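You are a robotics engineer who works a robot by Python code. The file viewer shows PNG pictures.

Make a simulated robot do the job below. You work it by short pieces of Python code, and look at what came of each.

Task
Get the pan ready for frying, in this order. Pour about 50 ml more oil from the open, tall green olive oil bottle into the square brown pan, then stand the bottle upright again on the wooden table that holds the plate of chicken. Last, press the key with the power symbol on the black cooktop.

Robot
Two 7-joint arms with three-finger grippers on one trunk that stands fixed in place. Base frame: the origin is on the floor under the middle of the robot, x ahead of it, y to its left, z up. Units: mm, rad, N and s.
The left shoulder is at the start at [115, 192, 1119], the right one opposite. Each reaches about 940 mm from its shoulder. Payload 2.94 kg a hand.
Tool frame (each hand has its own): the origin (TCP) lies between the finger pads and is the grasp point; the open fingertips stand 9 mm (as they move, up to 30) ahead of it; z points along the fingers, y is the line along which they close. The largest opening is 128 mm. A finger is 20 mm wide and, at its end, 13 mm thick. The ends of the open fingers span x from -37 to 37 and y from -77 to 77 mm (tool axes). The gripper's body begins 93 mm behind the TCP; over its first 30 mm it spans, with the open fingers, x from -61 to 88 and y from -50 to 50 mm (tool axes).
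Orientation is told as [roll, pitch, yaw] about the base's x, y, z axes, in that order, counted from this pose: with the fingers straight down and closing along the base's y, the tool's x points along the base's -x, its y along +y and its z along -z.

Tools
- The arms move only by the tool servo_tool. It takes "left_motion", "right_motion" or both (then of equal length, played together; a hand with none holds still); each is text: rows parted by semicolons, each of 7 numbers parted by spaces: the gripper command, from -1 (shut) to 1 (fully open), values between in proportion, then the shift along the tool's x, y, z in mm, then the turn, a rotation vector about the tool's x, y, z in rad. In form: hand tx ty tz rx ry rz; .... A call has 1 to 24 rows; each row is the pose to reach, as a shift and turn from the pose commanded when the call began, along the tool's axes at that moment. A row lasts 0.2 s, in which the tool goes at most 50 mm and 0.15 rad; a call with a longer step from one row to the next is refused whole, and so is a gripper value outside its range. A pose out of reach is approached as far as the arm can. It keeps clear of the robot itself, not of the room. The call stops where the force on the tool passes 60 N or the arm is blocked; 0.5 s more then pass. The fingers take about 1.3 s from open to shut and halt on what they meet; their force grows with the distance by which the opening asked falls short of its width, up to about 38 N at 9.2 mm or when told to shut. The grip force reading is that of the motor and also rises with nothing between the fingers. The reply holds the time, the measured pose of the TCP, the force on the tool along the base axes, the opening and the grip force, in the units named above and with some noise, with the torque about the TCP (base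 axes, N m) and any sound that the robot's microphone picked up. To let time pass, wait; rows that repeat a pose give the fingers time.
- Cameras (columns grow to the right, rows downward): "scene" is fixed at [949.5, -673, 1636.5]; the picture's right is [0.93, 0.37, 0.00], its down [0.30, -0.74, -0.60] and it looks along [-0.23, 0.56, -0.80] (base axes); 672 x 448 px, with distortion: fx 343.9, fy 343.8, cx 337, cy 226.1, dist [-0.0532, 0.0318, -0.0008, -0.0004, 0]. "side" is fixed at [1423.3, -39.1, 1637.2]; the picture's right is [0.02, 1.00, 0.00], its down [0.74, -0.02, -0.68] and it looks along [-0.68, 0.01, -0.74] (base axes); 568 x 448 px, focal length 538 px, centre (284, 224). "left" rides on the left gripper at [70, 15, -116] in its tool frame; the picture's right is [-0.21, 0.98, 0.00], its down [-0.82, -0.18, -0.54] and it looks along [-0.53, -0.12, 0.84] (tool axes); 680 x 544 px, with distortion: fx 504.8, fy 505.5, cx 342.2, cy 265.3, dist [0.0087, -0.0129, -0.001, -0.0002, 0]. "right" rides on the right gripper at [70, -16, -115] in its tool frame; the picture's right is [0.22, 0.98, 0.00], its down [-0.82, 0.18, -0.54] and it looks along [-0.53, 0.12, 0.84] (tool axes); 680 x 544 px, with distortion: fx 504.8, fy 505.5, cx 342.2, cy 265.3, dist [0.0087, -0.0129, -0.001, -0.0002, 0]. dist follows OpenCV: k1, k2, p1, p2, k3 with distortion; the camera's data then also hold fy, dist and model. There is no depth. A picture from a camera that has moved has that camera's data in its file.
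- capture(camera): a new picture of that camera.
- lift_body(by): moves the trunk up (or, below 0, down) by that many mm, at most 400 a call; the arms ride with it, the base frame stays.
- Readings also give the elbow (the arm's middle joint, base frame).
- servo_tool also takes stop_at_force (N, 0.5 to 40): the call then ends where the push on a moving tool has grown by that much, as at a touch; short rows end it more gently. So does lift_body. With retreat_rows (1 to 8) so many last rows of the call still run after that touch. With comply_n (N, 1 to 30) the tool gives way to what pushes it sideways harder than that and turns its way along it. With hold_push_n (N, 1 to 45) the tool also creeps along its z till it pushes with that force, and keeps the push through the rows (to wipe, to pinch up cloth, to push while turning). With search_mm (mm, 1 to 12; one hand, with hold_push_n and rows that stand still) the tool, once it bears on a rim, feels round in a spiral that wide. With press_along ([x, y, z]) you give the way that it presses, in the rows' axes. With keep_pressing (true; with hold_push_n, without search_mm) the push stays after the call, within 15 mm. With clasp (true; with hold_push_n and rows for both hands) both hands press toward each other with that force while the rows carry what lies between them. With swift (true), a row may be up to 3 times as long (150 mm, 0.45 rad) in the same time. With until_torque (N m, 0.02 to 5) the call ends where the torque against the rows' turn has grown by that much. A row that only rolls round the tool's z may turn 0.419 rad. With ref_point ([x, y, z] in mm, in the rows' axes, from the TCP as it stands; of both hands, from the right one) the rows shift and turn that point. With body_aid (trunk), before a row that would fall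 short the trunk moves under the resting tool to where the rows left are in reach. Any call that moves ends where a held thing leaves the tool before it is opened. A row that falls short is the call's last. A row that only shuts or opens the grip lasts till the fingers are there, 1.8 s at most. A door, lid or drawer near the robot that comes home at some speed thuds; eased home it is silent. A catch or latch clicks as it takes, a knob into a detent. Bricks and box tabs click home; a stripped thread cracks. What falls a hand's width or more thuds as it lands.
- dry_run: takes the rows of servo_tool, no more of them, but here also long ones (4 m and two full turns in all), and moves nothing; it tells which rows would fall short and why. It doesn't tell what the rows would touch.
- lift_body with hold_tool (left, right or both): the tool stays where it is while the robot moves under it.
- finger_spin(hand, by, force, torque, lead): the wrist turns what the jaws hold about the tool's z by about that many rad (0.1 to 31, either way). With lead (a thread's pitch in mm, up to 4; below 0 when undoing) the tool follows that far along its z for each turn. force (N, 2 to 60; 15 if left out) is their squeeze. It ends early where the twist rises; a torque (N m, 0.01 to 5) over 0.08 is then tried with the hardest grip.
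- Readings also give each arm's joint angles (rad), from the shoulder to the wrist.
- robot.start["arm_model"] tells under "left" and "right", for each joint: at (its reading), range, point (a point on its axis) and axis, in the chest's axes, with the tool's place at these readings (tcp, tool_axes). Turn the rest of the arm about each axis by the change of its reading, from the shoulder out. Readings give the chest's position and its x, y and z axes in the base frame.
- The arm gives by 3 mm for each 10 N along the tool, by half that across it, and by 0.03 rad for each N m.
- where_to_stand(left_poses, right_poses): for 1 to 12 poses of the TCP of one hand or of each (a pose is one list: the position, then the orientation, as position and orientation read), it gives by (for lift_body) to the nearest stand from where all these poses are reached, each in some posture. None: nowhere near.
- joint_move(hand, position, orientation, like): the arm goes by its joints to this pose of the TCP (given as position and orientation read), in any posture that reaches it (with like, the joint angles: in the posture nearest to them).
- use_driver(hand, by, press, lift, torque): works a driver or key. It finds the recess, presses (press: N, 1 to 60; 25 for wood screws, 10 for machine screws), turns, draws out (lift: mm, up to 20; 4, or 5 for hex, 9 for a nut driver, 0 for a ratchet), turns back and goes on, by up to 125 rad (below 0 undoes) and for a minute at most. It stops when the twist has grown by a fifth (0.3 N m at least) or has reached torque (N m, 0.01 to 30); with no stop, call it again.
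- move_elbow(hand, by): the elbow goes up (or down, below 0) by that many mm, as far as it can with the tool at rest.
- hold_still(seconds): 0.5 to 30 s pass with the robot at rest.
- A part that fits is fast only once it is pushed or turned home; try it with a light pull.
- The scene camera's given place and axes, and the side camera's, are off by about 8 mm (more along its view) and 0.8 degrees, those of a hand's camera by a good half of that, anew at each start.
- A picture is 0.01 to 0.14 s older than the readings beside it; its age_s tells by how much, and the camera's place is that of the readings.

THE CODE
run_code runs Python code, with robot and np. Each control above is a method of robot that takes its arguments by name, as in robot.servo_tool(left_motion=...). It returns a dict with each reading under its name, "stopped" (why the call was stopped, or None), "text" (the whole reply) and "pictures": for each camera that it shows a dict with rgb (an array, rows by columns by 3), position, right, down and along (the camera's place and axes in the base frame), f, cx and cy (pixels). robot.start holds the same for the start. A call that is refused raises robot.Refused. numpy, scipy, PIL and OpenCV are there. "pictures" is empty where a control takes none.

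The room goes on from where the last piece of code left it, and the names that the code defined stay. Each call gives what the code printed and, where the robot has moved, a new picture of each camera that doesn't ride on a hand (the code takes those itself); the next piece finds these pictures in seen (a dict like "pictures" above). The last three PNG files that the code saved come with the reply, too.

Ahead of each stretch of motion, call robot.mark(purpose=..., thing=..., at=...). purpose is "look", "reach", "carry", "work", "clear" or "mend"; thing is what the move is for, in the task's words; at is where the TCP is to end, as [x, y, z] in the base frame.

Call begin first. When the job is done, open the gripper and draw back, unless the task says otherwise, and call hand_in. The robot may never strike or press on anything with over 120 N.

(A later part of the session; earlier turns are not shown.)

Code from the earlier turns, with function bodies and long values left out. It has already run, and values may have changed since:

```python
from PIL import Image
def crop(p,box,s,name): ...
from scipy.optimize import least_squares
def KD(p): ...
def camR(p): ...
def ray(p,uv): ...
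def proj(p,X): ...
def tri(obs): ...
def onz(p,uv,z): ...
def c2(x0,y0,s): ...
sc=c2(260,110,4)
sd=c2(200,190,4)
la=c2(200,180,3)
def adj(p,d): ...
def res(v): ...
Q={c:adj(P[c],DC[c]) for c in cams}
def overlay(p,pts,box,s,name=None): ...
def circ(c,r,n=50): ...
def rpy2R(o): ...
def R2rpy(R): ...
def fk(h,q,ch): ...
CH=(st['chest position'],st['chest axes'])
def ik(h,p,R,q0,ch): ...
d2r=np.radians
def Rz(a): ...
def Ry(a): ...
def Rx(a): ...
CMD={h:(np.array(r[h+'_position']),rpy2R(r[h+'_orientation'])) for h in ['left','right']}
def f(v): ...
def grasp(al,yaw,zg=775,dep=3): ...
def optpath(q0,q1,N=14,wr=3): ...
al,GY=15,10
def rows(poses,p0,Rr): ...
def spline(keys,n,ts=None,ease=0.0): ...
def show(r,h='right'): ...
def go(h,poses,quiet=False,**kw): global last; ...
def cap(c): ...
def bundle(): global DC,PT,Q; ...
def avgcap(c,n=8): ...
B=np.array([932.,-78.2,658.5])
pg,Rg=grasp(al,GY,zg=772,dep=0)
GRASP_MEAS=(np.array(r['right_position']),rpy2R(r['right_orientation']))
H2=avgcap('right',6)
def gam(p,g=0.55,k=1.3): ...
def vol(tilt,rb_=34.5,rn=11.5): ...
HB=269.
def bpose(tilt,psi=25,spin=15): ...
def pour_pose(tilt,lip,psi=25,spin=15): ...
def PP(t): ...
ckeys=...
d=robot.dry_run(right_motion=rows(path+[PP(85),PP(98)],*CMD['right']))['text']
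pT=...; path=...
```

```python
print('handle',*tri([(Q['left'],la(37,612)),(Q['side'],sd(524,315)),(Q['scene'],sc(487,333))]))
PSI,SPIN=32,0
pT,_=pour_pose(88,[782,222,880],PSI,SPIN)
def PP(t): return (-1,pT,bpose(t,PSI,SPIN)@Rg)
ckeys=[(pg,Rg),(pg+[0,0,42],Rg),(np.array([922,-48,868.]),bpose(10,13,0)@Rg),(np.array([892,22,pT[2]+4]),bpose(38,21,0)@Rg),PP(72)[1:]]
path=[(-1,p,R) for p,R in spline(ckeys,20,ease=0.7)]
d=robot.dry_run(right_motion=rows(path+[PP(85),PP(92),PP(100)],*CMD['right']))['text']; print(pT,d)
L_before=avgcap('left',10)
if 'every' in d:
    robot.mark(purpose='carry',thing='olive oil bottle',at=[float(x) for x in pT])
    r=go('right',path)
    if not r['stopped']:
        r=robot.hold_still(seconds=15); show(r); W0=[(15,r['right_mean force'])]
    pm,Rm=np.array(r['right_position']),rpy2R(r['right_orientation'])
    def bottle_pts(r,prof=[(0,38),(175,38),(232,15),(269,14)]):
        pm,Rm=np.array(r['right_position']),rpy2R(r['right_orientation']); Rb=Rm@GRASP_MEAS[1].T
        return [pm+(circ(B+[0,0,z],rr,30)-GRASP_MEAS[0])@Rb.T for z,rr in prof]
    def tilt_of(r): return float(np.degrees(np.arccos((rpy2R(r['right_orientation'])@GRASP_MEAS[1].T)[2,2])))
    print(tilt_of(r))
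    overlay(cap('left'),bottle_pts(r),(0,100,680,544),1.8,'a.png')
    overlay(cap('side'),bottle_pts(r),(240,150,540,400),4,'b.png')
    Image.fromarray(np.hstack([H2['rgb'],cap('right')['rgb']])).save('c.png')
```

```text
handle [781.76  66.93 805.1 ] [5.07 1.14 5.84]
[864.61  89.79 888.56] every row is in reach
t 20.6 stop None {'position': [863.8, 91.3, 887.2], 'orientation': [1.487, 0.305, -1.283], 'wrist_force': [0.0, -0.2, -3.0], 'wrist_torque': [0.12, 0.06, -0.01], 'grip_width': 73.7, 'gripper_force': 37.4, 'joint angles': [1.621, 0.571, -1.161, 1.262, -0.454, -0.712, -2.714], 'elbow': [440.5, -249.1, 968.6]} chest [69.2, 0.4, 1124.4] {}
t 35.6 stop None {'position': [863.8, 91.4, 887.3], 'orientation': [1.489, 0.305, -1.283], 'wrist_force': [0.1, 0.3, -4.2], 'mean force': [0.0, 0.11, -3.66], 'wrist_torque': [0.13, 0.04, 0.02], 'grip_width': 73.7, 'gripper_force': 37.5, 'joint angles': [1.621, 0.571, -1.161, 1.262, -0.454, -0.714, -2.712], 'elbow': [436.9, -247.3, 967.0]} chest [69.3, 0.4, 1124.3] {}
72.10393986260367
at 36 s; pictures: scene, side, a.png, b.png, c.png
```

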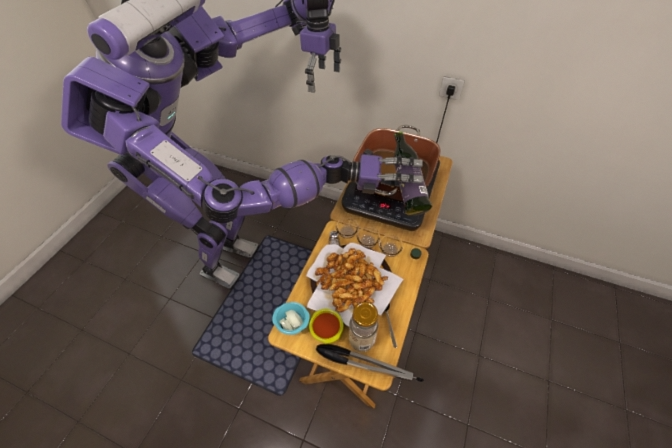

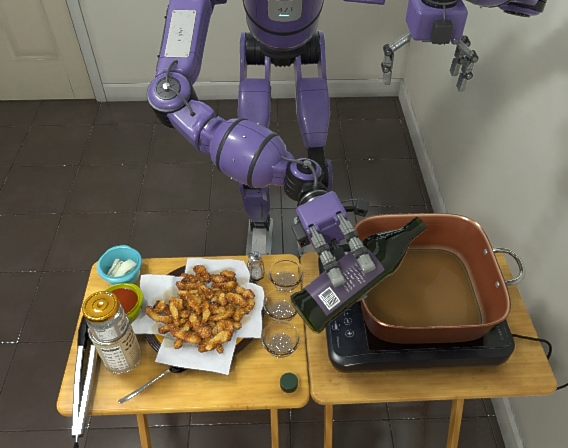

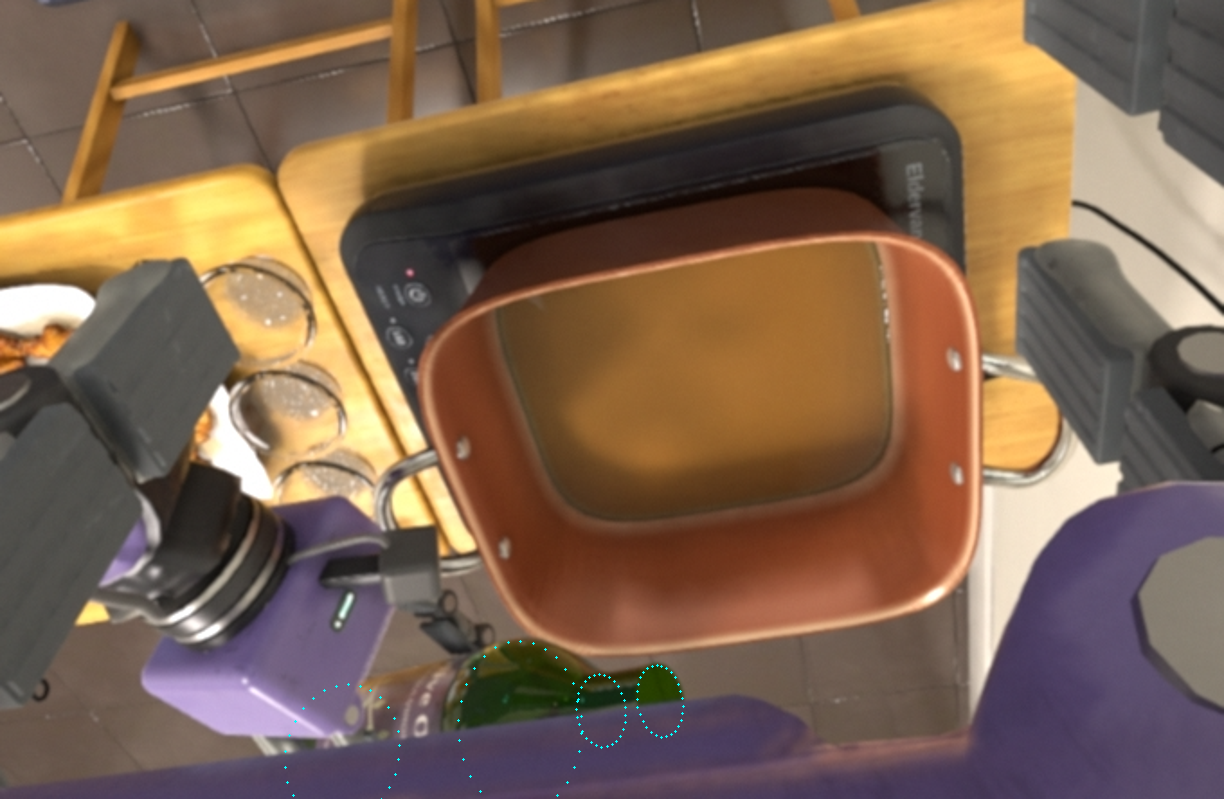

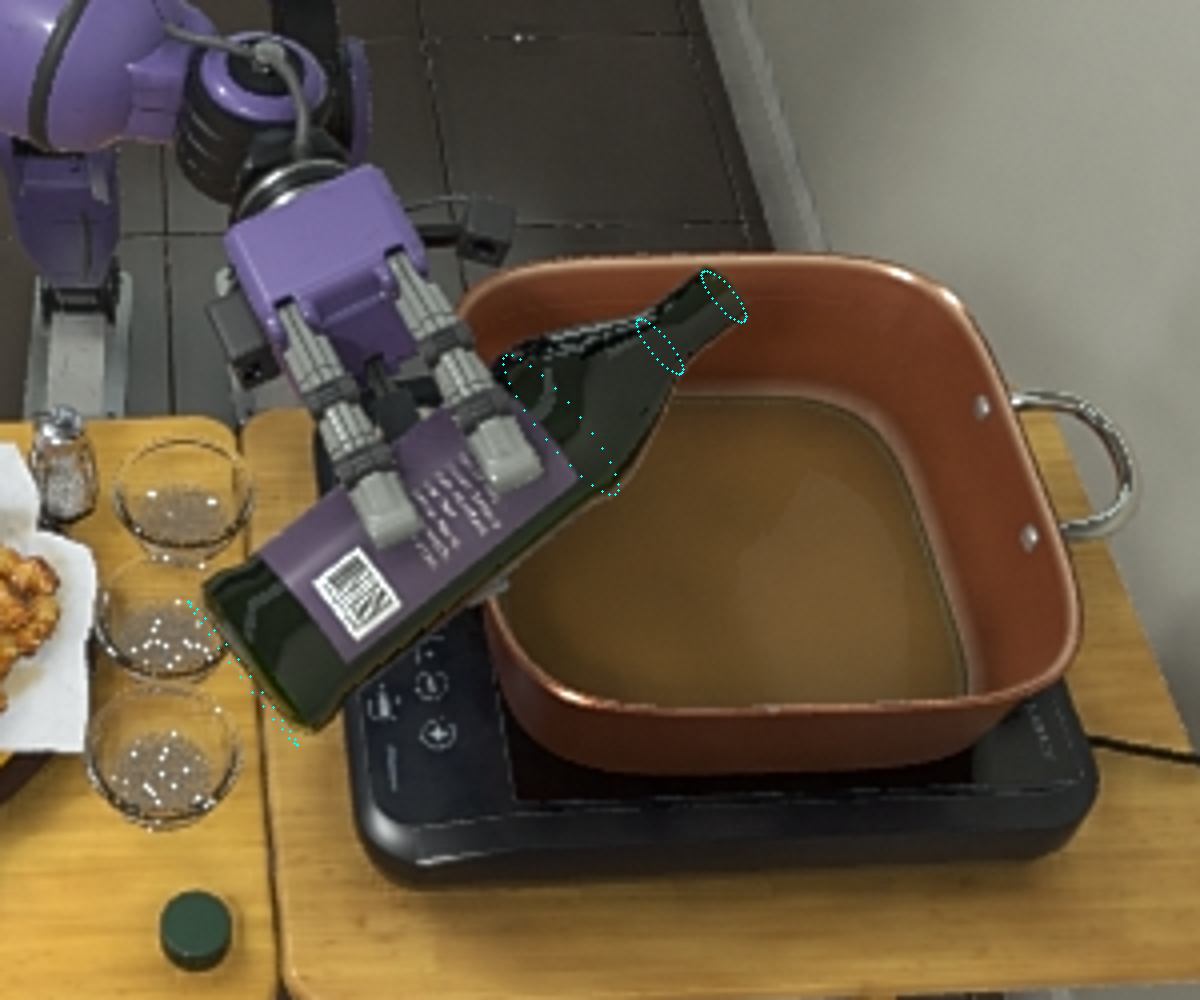

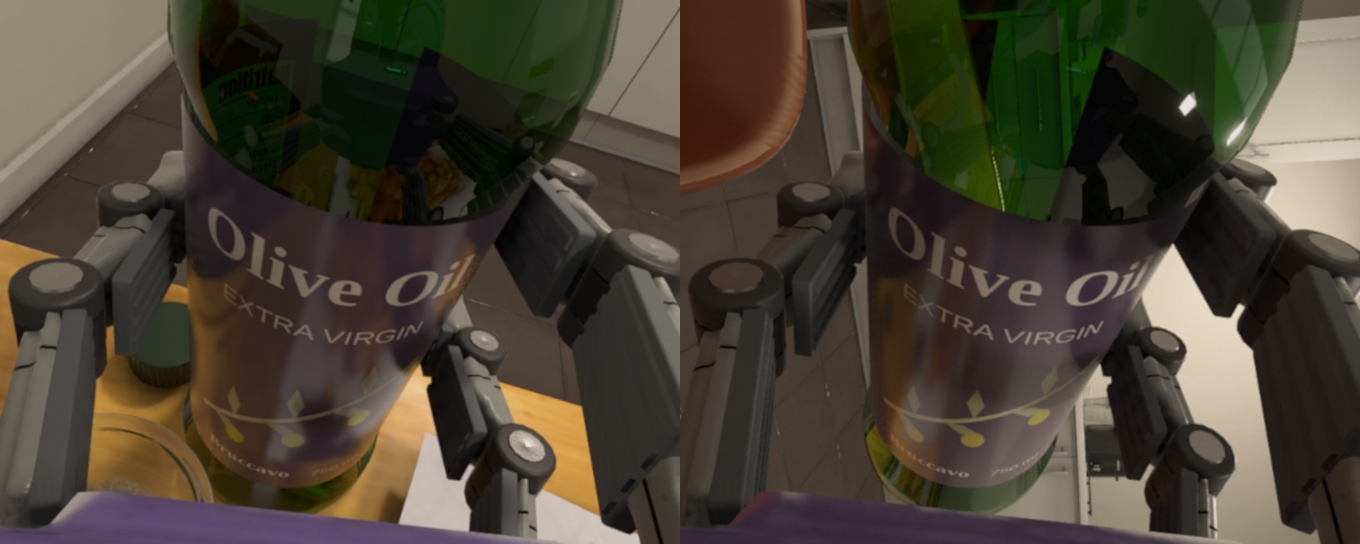

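```python
H72=avgcap('right',6); r72=r; L72=avgcap('left',4); S72=avgcap('side',6)
d=robot.dry_run(right_motion=rows([PP(82),PP(88),PP(92),PP(96)],*CMD['right']))['text']; print(d)
robot.mark(purpose='work',thing='pour oil into the pan',at=[float(x) for x in pT])
r=go('right',[PP(t) for t in [73,75,77,78.7,80,81,81.7,82]])
r=robot.hold_still(seconds=15); show(r); W0.append((15,r['right_mean force'])); print(tilt_of(r))
H82=avgcap('right',6); r82=r; L82=avgcap('left',6); S82=avgcap('side',6)
Image.fromarray(np.vstack([overlay(gam(x,0.6,1.9),[],(150,0,500,240),3) for x in (H72,H82)])).save('a.png')
overlay(L82,[],(200,200,560,520),3,'b.png')
Image.fromarray(np.vstack([overlay(gam(x,0.6,1.6),[],(170,400,400,520),4) for x in (H72,H82)])).save('c.png')
```

```text
every row is in reach
t 37.5 stop None {'position': [864.9, 90.0, 888.4], 'orientation': [1.533, 0.137, -1.275], 'wrist_force': [-0.4, 0.2, -3.6], 'wrist_torque': [0.04, 0.03, 0.0], 'grip_width': 73.7, 'gripper_force': 37.8, 'joint angles': [1.679, 0.583, -1.285, 1.244, -0.513, -0.761, -2.717], 'elbow': [448.9, -245.0, 981.7]} chest [69.3, 0.4, 1124.2] {}
t 52.6 stop None {'position': [864.8, 90.1, 888.5], 'orientation': [1.533, 0.137, -1.275], 'wrist_force': [-0.1, 1.0, -3.5], 'mean force': [0.01, -0.08, -3.68], 'wrist_torque': [0.06, 0.03, -0.01], 'grip_width': 73.7, 'gripper_force': 37.9, 'joint angles': [1.679, 0.583, -1.285, 1.244, -0.513, -0.759, -2.717], 'elbow': [448.9, -245.0, 981.7]} chest [69.3, 0.4, 1124.2] {}
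82.03650224904804
at 53 s; pictures: scene, side, a.png, b.png, c.png
```

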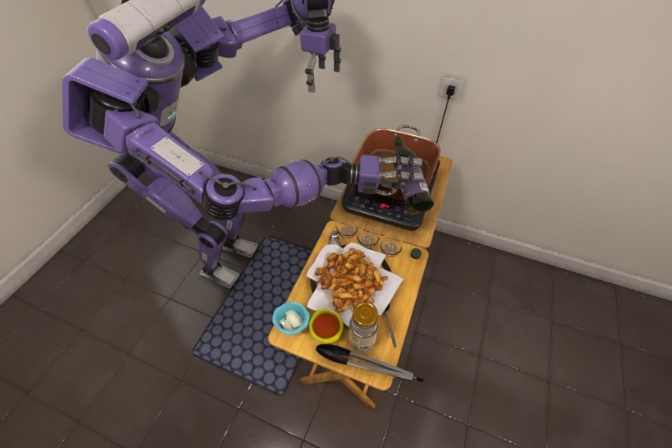

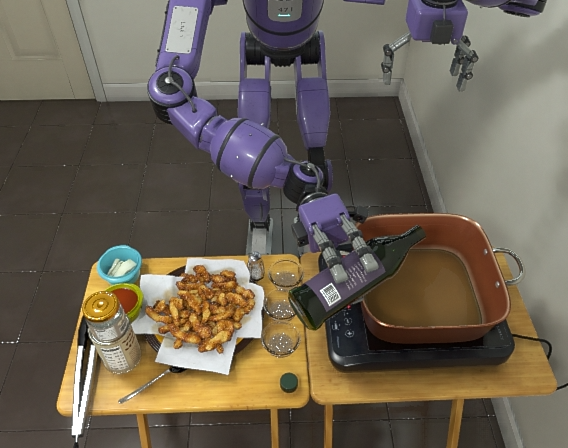

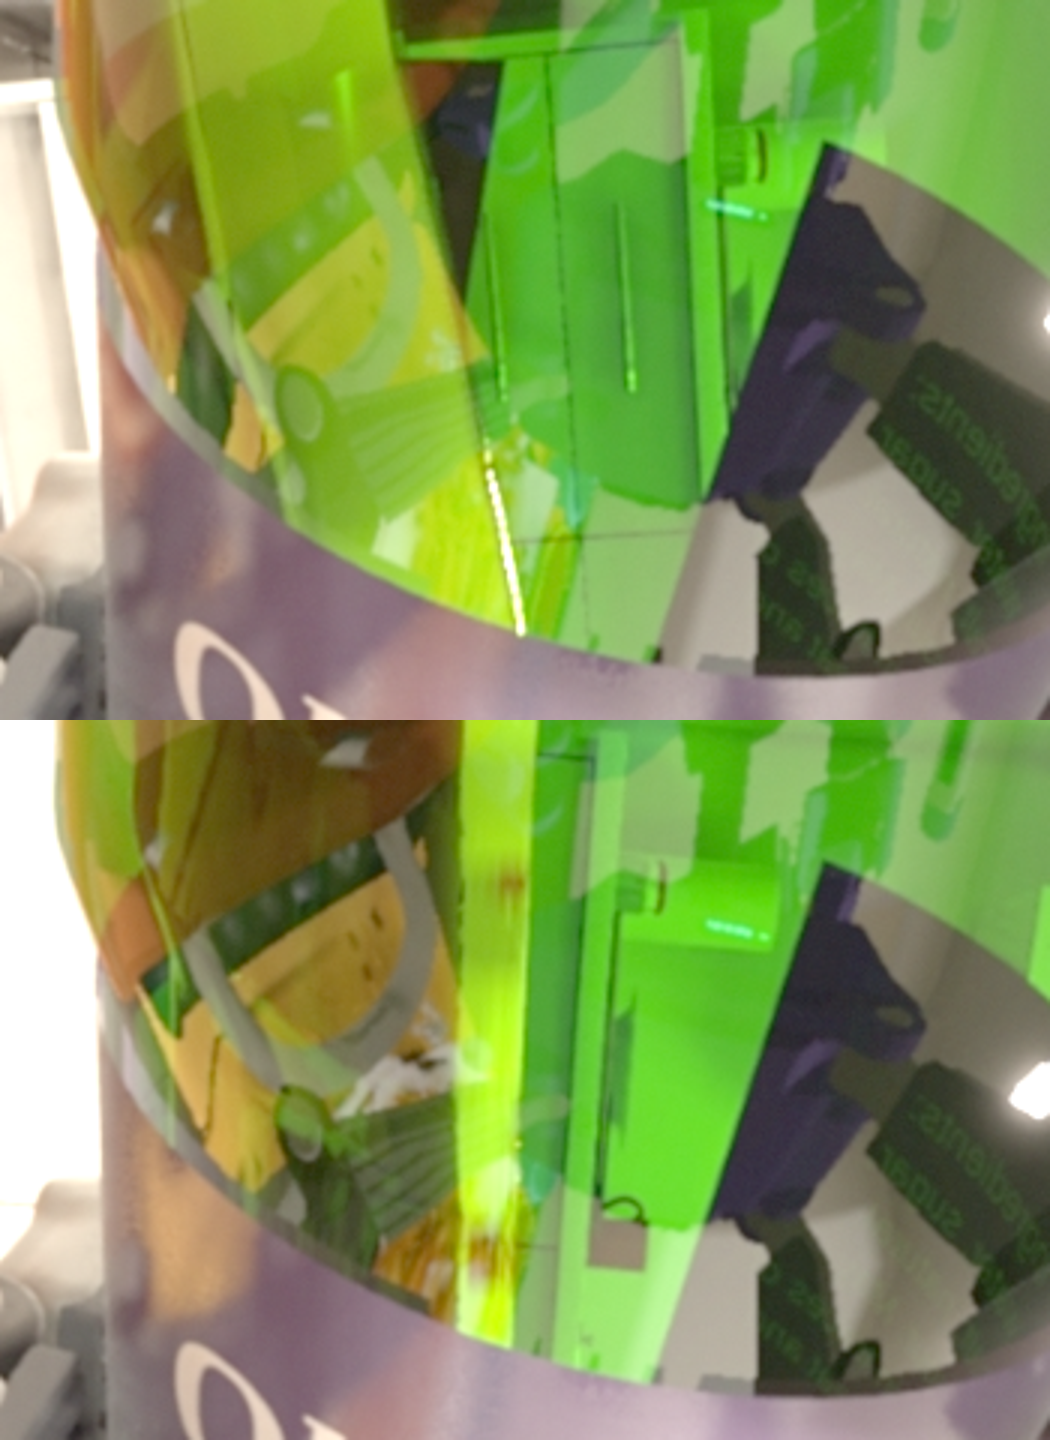

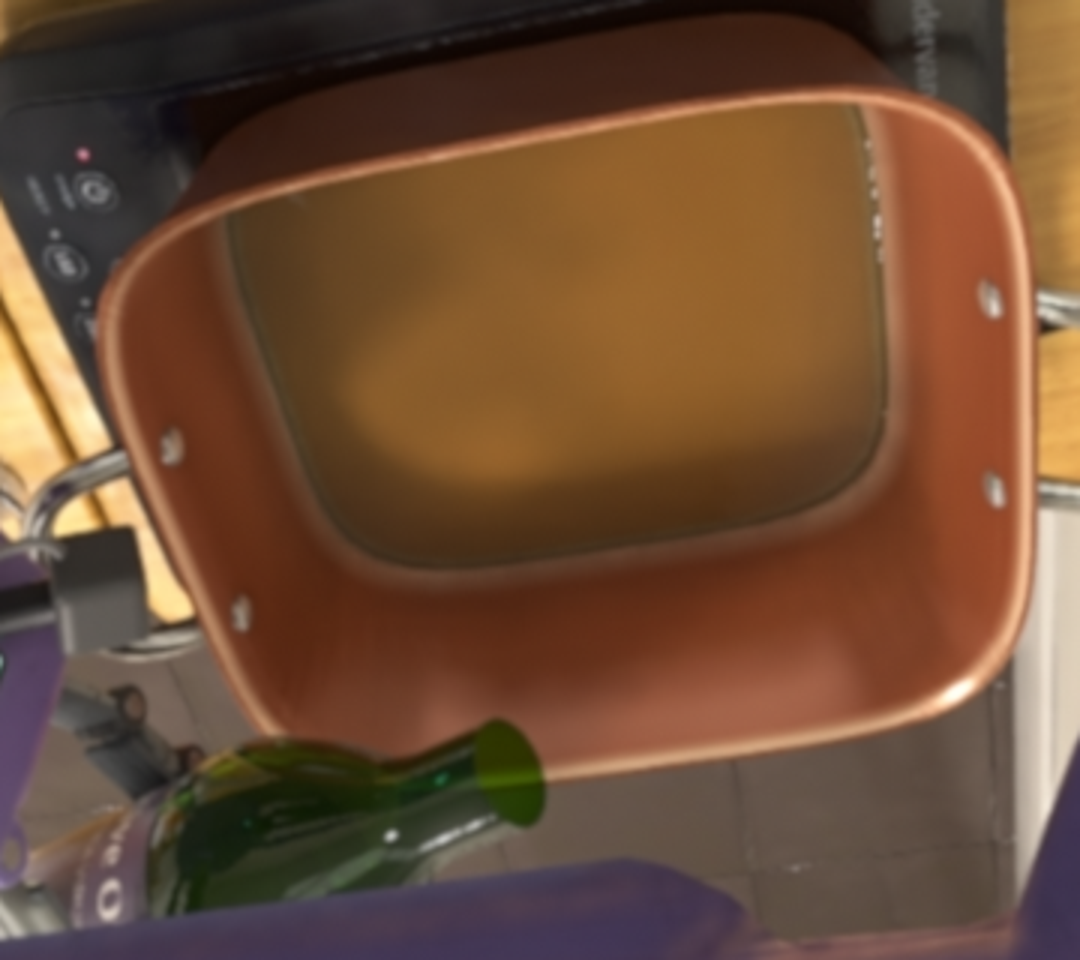

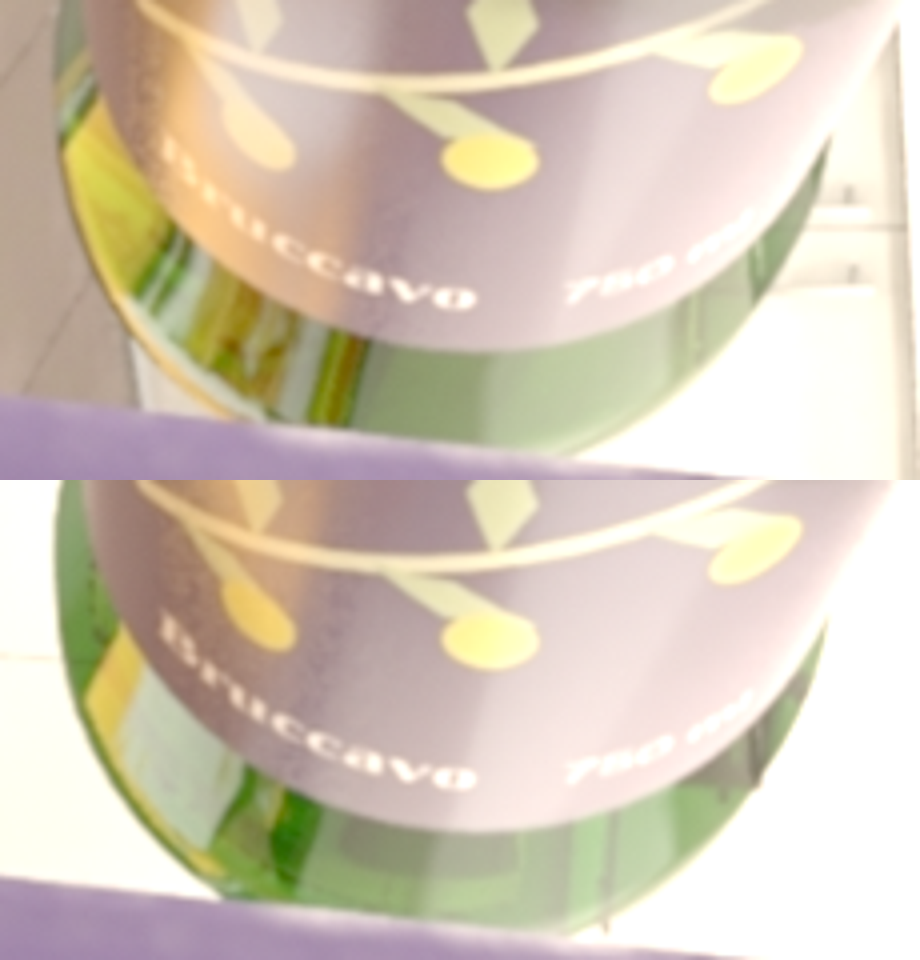

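```python
PH=[0,25,35,150,160,175,194,210,221,232,244,269]; PR=np.array([38.5,38.5,36.5,36.5,37.5,37.8,35,28.3,21.6,15.7,14,14])-1.0
hh=np.arange(5.5,269.,1); rr_=np.interp(hh,PH,PR)
# camera fixed in the bottle's frame
def bframe(p):
    Rb=camR(p)@camR(H2).T; return p['position']+Rb@(B-H2['position']),Rb
def hit(uv):
    o,d=ray(H2,uv); t=np.arange(40,220,0.05); X=o+t[:,None]*d-B
    ins=np.hypot(X[:,0],X[:,1])<np.interp(X[:,2],PH,PR); i=np.where(ins)[0]; return X[i[0]],X[i[-1]]
def vol_plane(n,c):
    s=np.hypot(n[0],n[1]); u=np.clip(-(c-n[2]*hh)/s/rr_,-1,1); return np.sum(rr_**2*(np.arccos(u)-u*np.sqrt(1-u*u)))/1000
def gauge(p,uv,far):
    n=bframe(p)[1][2]; X=hit(uv)[far]; c=n@X; lip=n[2]*269-13*np.hypot(n[0],n[1])
    return round(vol_plane(n,c),1),round(c-lip,2),round(np.degrees(np.arccos(n[2])),2)
for p,uv,far in [(H72,(224,100),0),(H72,(302.7,100),1),(H72,(210,10),0),(H72,(281,10),1),(H82,(303.3,93),0),(H82,(324.3,93),1),(H82,(304,10),0),(H82,(329,10),1),(H82,(302.5,195),0),(H82,(321,195),1)]: print(uv,far,gauge(p,uv,far))
def cap_at(t,rn=13):
    n=np.array([0,np.sin(d2r(t)),np.cos(d2r(t))]); return vol_plane(n,n[2]*269-rn*n[1])
print([(t,round(cap_at(t))) for t in range(82,94)])
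```

```text
(224, 100) 0 (np.float64(336.5), np.float64(-43.5), np.float64(72.15))
(302.7, 100) 1 (np.float64(351.3), np.float64(-42.28), np.float64(72.15))
(210, 10) 0 (np.float64(339.0), np.float64(-43.29), np.float64(72.15))
(281, 10) 1 (np.float64(343.8), np.float64(-42.89), np.float64(72.15))
(303.3, 93) 0 (np.float64(343.0), np.float64(-14.15), np.float64(82.06))
(324.3, 93) 1 (np.float64(335.8), np.float64(-14.65), np.float64(82.06))
(304, 10) 0 (np.float64(339.4), np.float64(-14.4), np.float64(82.06))
(329, 10) 1 (np.float64(338.9), np.float64(-14.43), np.float64(82.06))
(302.5, 195) 0 (np.float64(345.2), np.float64(-13.99), np.float64(82.06))
(321, 195) 1 (np.float64(341.3), np.float64(-14.26), np.float64(82.06))
[(82, 556), (83, 516), (84, 474), (85, 433), (86, 390), (87, 348), (88, 307), (89, 266), (90, 226), (91, 187), (92, 151), (93, 117)]
at 53 s; pictures: none, as the robot has not moved
```

```python
import time
LOG=[]
def snap(r):
    e=dict(t=r['time_s'],tilt=tilt_of(r),F=r.get('right_mean force'),H=cap('right'),L=cap('left')); LOG.append(e); return e
def strip(es):
    Image.fromarray(np.hstack([overlay(gam(e['H'],0.6,1.7),[],(290,0,400,230),3) for e in es])).save('a.png')
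    Image.fromarray(np.hstack([overlay(e['L'],[],(320,280,430,480),3) for e in es])).save('b.png')
t0=time.time()
r=go('right',[PP(t) for t in [82.7,83.7,84.7,85.6,86.3,86.8,87.2,87.5,87.8,88]],quiet=True); snap(r); print(time.time()-t0)
for i in range(2):
    r=robot.hold_still(seconds=1); snap(r); print(time.time()-t0)
for e in LOG: print(e['t'],e['tilt'],e['F'])
show(r); strip(LOG)
```

```text
25.454175233840942
40.320974349975586
50.64294457435608
54.7 88.16890161563842 None
56.1 88.16890161563842 [-0.03, -0.06, -3.59]
57.5 88.16890161563842 [-0.08, 0.11, -3.96]
t 57.5 stop None {'position': [863.8, 90.4, 888.5], 'orientation': [1.566, 0.035, -1.27], 'wrist_force': [0.3, 0.6, -4.1], 'mean force': [-0.08, 0.11, -3.96], 'wrist_torque': [0.02, -0.02, 0.03], 'grip_width': 73.7, 'gripper_force': 38.0, 'joint angles': [1.682, 0.581, -1.314, 1.232, -0.572, -0.778, -2.749], 'elbow': [445.2, -246.4, 984.6]} chest [69.3, 0.4, 1124.2] {}
at 57 s; pictures: scene, side, a.png, b.png
```

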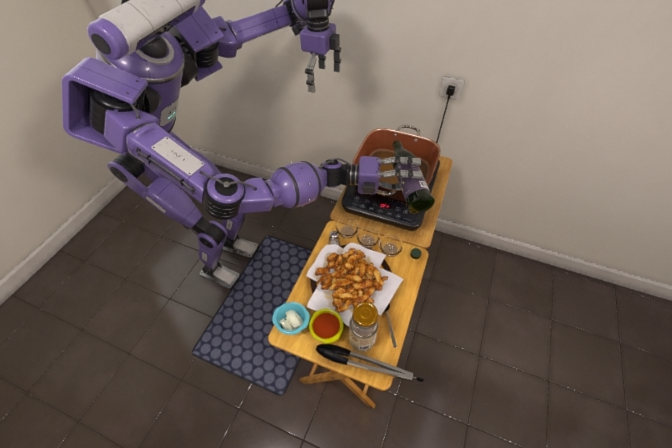

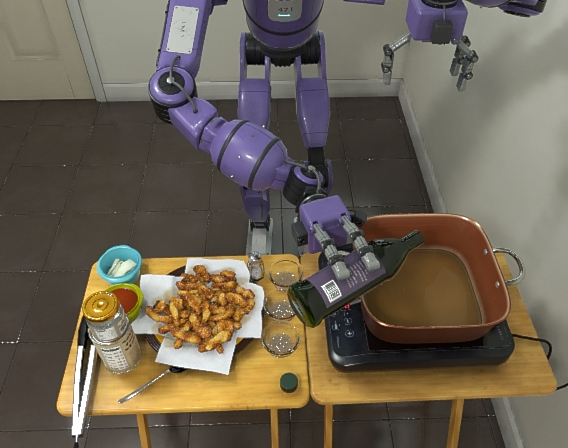

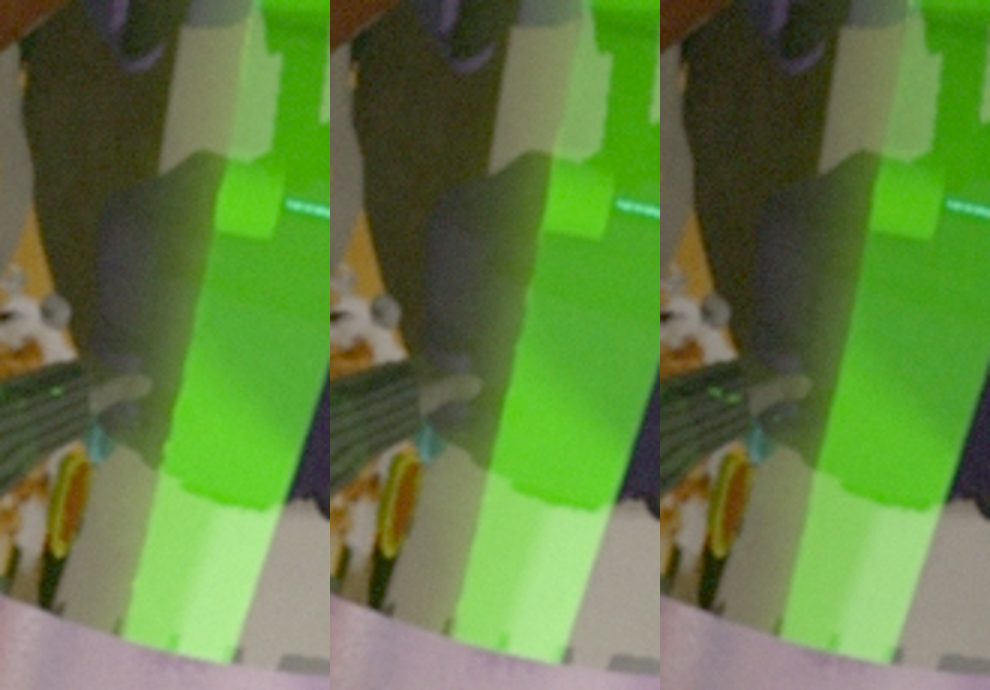

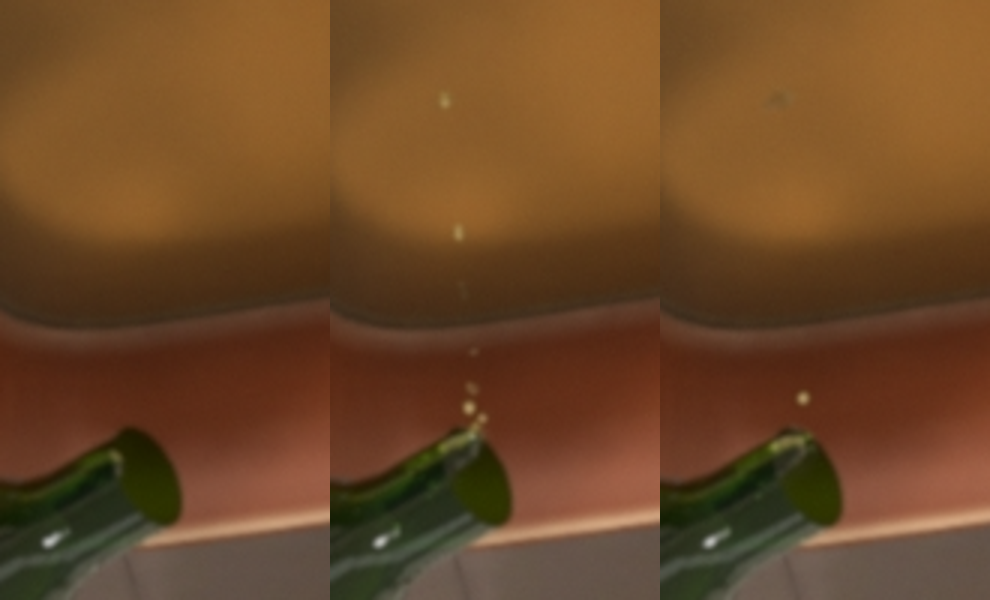

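```python
from scipy.ndimage import gaussian_filter
def level(p):
    g=p['rgb'].astype(float); g=gaussian_filter(g[...,1]-0.8*g[...,0],1.0); dg=np.gradient(g,axis=1); out=[]
    for v in list(range(56,150,4))+list(range(168,204,4)):
        uc=int(362-(v-62)*0.21); seg=dg[v,uc-22:uc+14]; i=int(np.clip(np.argmax(seg),1,len(seg)-2)); a,b,c=seg[i-1:i+2]
        out.append((v+.5,uc-22+i+0.5+np.clip(0.5*(a-c)/(a-2*b+c-1e-9),-1,1)))
    o=np.array(out); k=least_squares(lambda k:k[0]+k[1]*(o[:,0]-120)-o[:,1],[np.median(o[:,1]+.21*(o[:,0]-120)),-.21],loss='cauchy').x
    return [float(x) for x in gauge(p,(k[0],120),0)],k
for e in LOG: print(level(e['H']))
r=go('right',[PP(t) for t in [88.25,88.5,88.75,89]],quiet=True); e=snap(r); print(e['t'],e['tilt'],level(e['H']))
for i in range(2):
    r=robot.hold_still(seconds=1); e=snap(r); print(e['t'],e['tilt'],e['F'],level(e['H']))
strip(LOG[-3:])
```

```text
([335.5, 2.07, 88.08], array([351.74,  -0.22]))
([334.9, 1.97, 88.05], array([351.15,  -0.22]))
([333.4, 1.86, 88.05], array([350.41,  -0.22]))
58.3 88.88854386165657 ([333.5, 4.24, 88.95], array([356.19,  -0.24]))
59.7 88.88854386165657 [-0.19, 0.07, -3.84] ([330.5, 4.05, 88.94], array([354.68,  -0.24]))
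61.2 88.88854386165657 [0.16, -0.39, -3.64] ([326.7, 3.82, 88.95], array([352.86,  -0.24]))
at 62 s; pictures: scene, side, a.png, b.png
```

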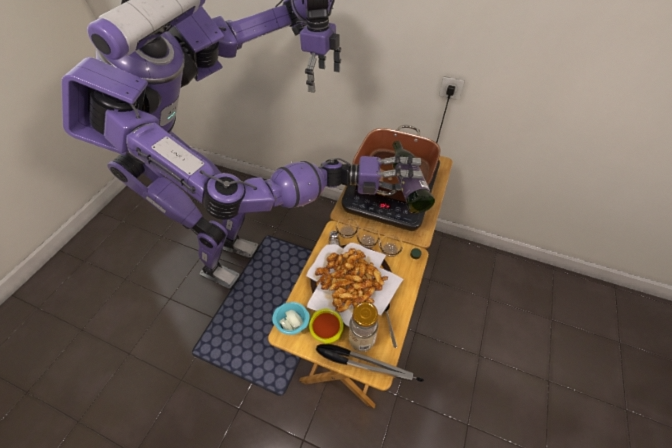

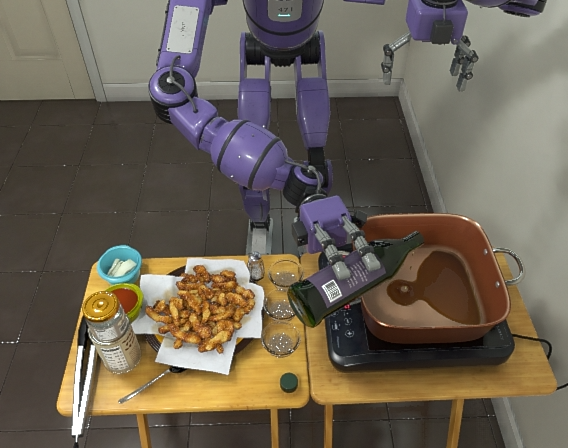

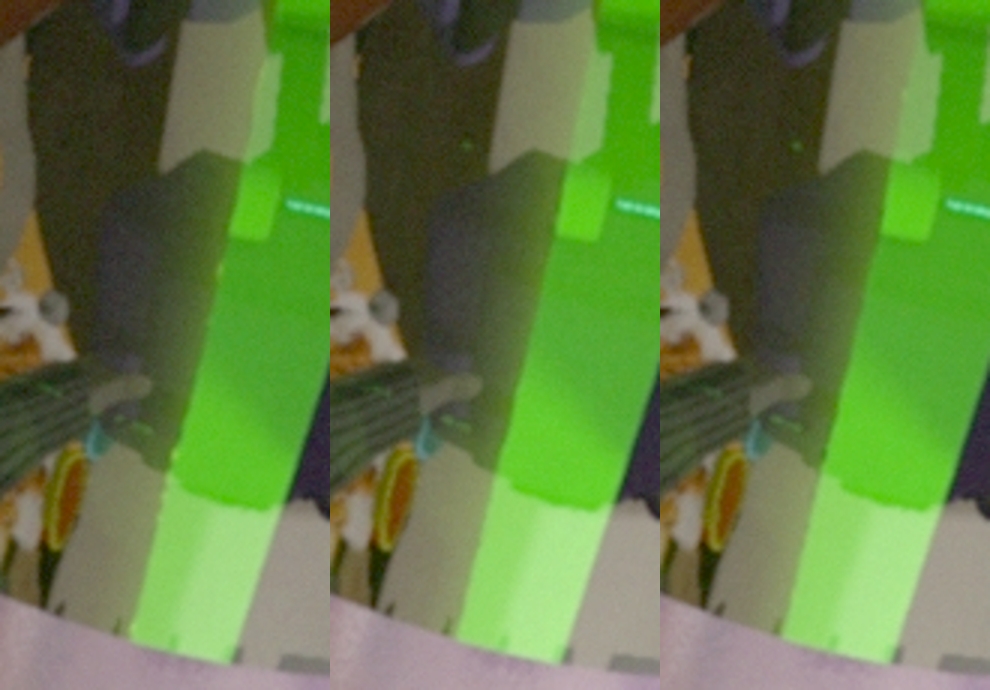

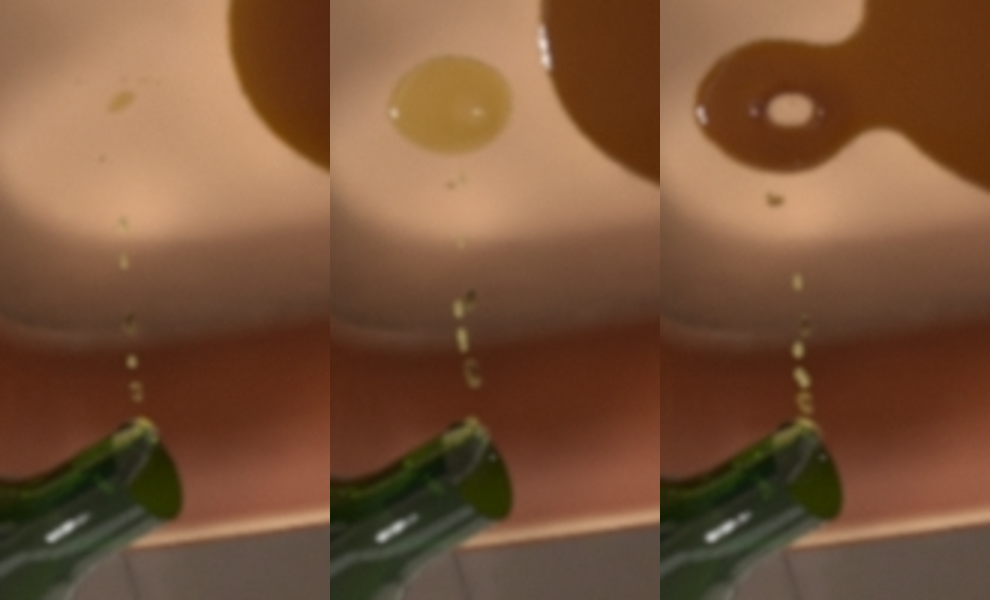

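```python
VT=336-50
r=go('right',[PP(t) for t in [89.3,89.6,89.85,90.1]],quiet=True)
hist=[]
for i in range(16):
    r=robot.hold_still(seconds=1); Hc=cap('right'); lv,k=level(Hc); hist.append((r['time_s'],lv[0])); LOG.append(dict(t=r['time_s'],H=Hc,F=r['right_mean force']))
    print(r['time_s'],lv,k,r['right_mean force'])
    rate=5 if len(hist)<2 else max(0.5,(hist[-2][1]-hist[-1][1])/(hist[-1][0]-hist[-2][0]))
    rem=(lv[0]-VT)/rate-0.8
    if rem<1.6:
        if rem>0.5: robot.hold_still(seconds=float(rem))
        break
r=go('right',[PP(t) for t in [88.5,86.5,84.7,83.3,82.4,82]],quiet=True)
r=robot.hold_still(seconds=20); show(r); W1=[(20,r['right_mean force'])]
H82b=avgcap('right',2)
Image.fromarray(np.vstack([overlay(gam(x,0.6,1.9),[],(150,0,500,240),3) for x in (H82,H82b)])).save('a.png')
overlay(cap('left'),[],(0,100,680,544),1.8,'b.png')
print(W0,W1)
```

```text
67.3 [299.2, 5.91, 90.41] [351.38  -0.27] [0.28, -0.23, -3.24]
68.5 [292.0, 5.45, 90.41] [347.76  -0.26] [-0.28, 0.05, -3.28]
t 90.4 stop None {'position': [863.7, 89.0, 888.9], 'orientation': [1.533, 0.132, -1.273], 'wrist_force': [0.3, 0.2, -3.3], 'mean force': [0.0, 0.06, -3.3], 'wrist_torque': [0.06, 0.04, 0.01], 'grip_width': 73.7, 'gripper_force': 37.6, 'joint angles': [1.677, 0.586, -1.286, 1.25, -0.515, -0.761, -2.721], 'elbow': [444.5, -247.4, 986.0]} chest [69.3, 0.4, 1124.2] {}
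[(15, [0.0, 0.11, -3.66]), (15, [0.01, -0.08, -3.68])] [(20, [0.0, 0.06, -3.3])]
at 90 s; pictures: scene, side, a.png, b.png
```

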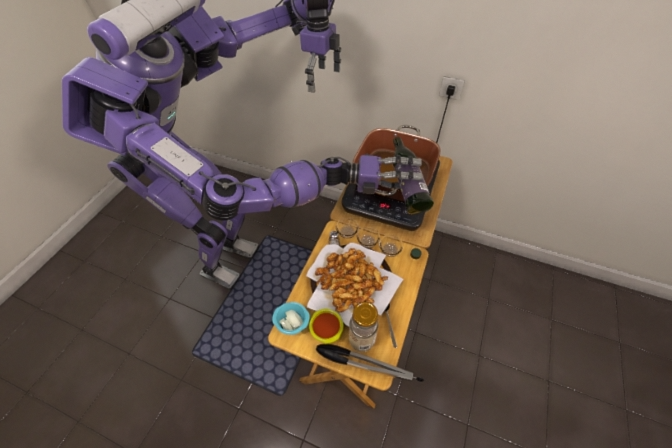

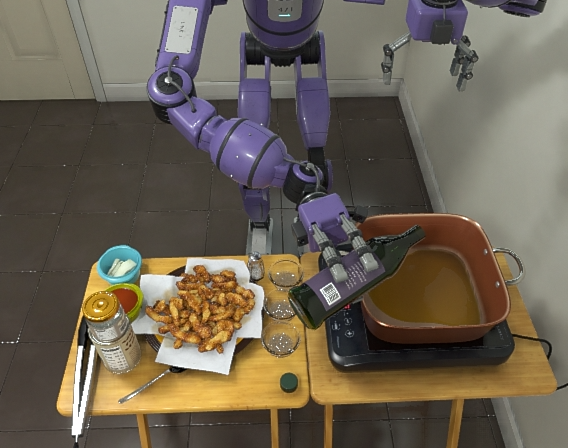

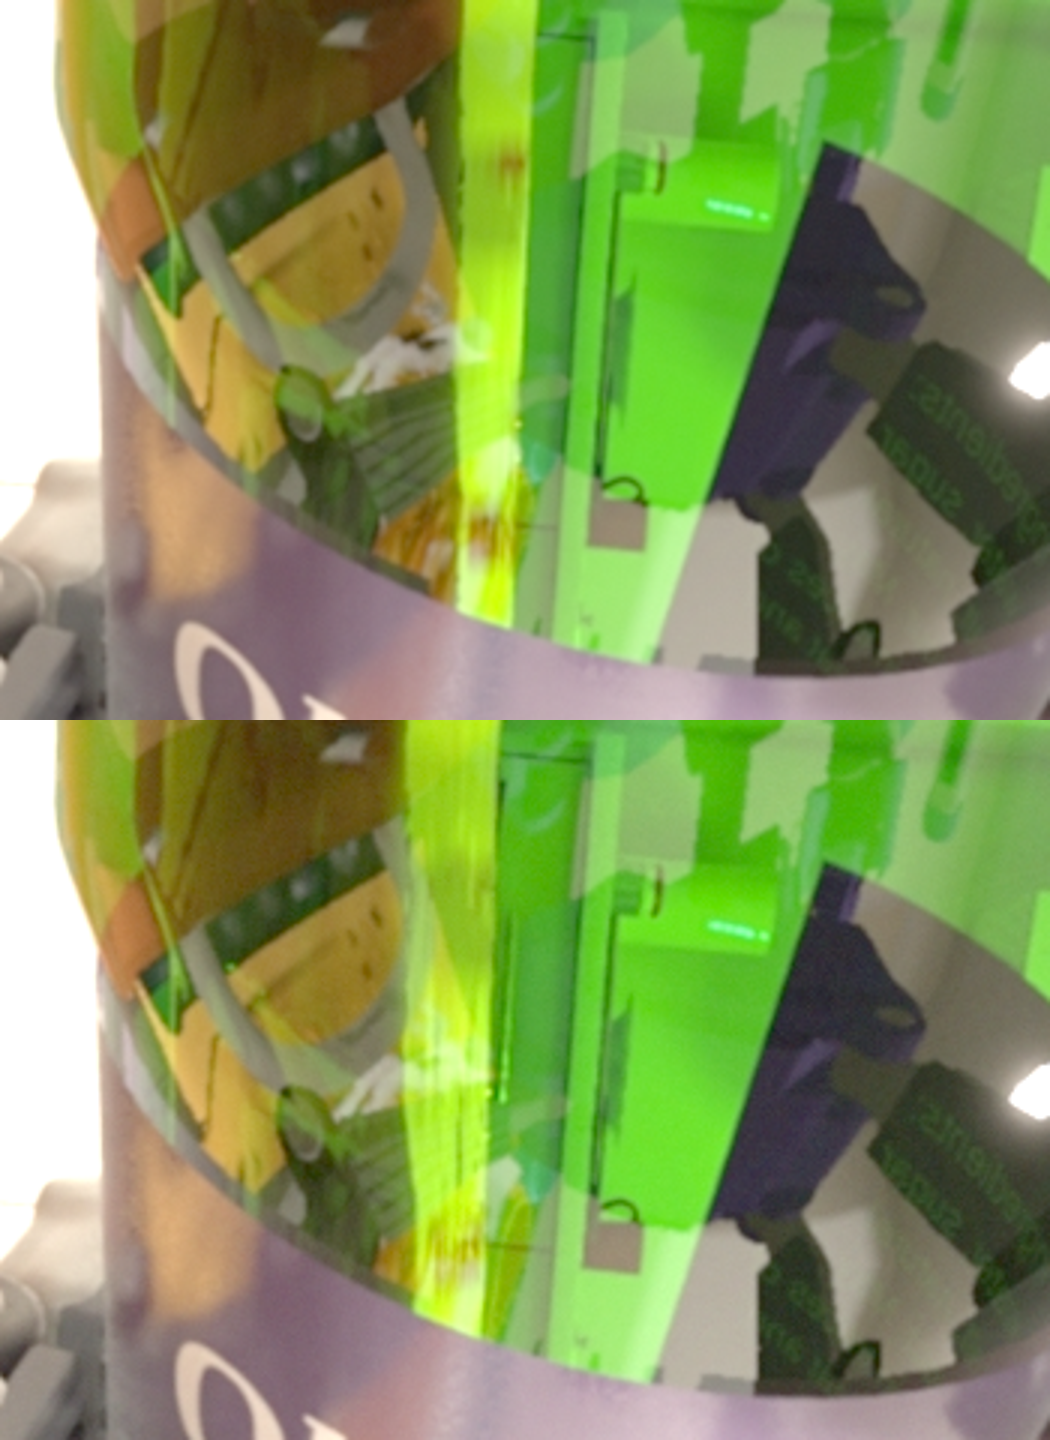

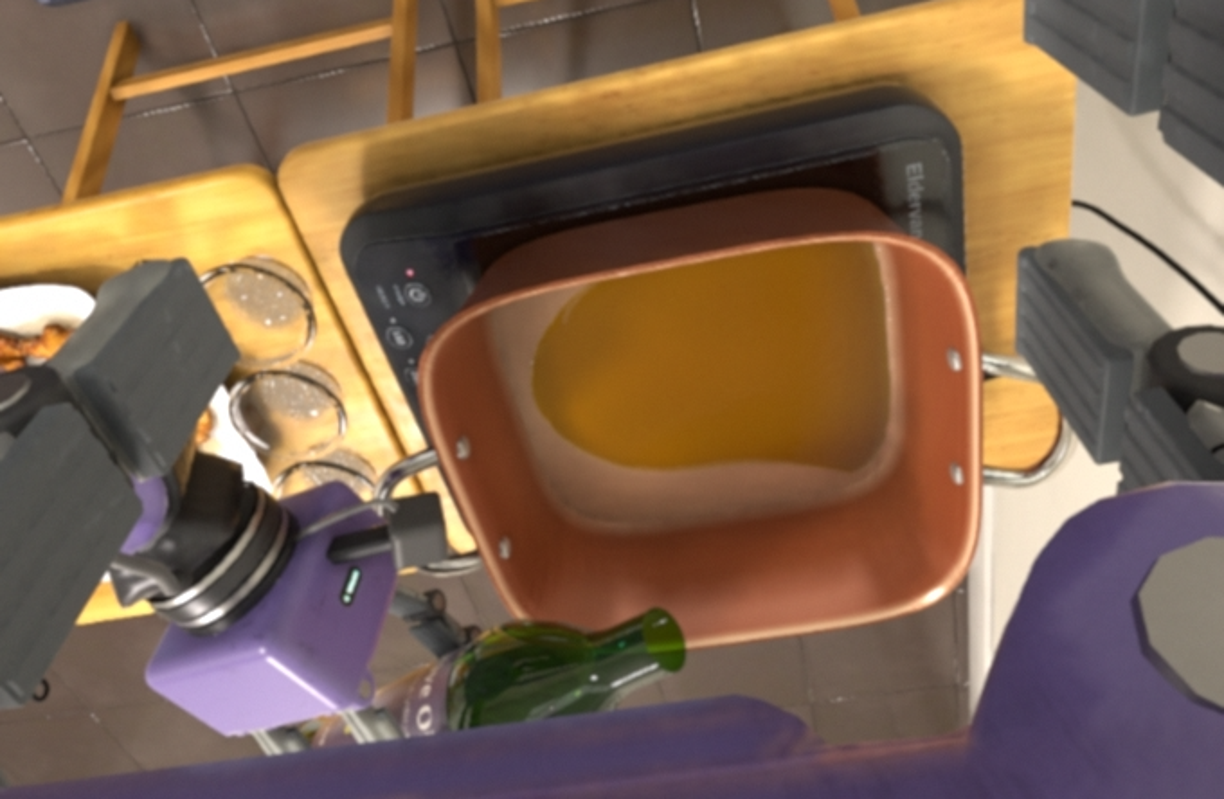

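```python
for uv,far in [((286,93),0),((314,93),1),((285,10),0),((316.7,10),1),((287.5,190),0),((311,195),1)]: print(uv,far,gauge(H82b,uv,far))
r=robot.hold_still(seconds=15); W1.append((15,r['right_mean force'])); print(W1,r['left_mean force'])
```

```text
(286, 93) 0 (np.float64(303.3), np.float64(-16.03), np.float64(82.38))
(314, 93) 1 (np.float64(293.5), np.float64(-16.73), np.float64(82.38))
(285, 10) 0 (np.float64(298.3), np.float64(-16.38), np.float64(82.38))
(316.7, 10) 1 (np.float64(292.8), np.float64(-16.77), np.float64(82.38))
(287.5, 190) 0 (np.float64(306.1), np.float64(-15.83), np.float64(82.38))
(311, 195) 1 (np.float64(294.7), np.float64(-16.64), np.float64(82.38))
[(20, [0.0, 0.06, -3.3]), (15, [0.04, -0.03, -3.27])] [0.05, -0.06, 0.08]
at 105 s; pictures: scene, side
```

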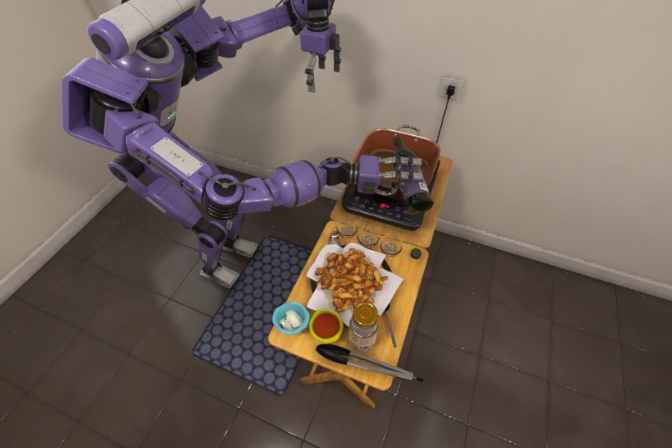

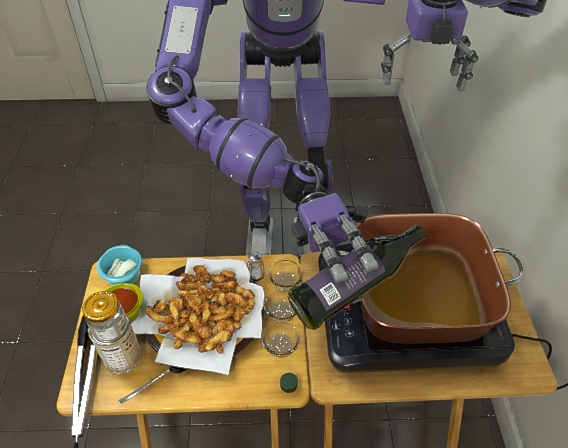

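```python
ts=[83,84.6,86.2,87.6,88.7,89.5,90,90.2,90.2,90.2,90.2,90.2,90.2,89,87,84.5,81.5,78.5,75.7,73.7,72.5,72]
r=go('right',[PP(t) for t in ts])
r=robot.hold_still(seconds=20); show(r); W2=[(20,r['right_mean force'])]
H72b=avgcap('right',2)
Image.fromarray(np.vstack([overlay(gam(x,0.6,1.9),[],(150,0,500,240),3) for x in (H72,H72b)])).save('a.png')
overlay(cap('left'),[],(0,100,680,544),1.8,'b.png')
```

```text
t 110.1 stop None {'position': [863.9, 89.2, 889.5], 'orientation': [1.487, 0.302, -1.283], 'wrist_force': [0.3, 0.3, -3.2], 'wrist_torque': [0.1, 0.03, -0.01], 'grip_width': 73.7, 'gripper_force': 37.8, 'joint angles': [1.662, 0.592, -1.232, 1.269, -0.438, -0.733, -2.656], 'elbow': [448.9, -252.0, 978.8]} chest [69.3, 0.4, 1124.2] {}
t 130.3 stop None {'position': [864.2, 89.2, 889.4], 'orientation': [1.487, 0.302, -1.283], 'wrist_force': [0.4, -0.5, -3.8], 'mean force': [0.02, 0.04, -3.22], 'wrist_torque': [0.08, 0.05, -0.03], 'grip_width': 73.7, 'gripper_force': 37.8, 'joint angles': [1.662, 0.592, -1.232, 1.267, -0.438, -0.731, -2.656], 'elbow': [448.9, -252.0, 978.8]} chest [69.3, 0.4, 1124.2] {}
at 130 s; pictures: scene, side, a.png, b.png
```

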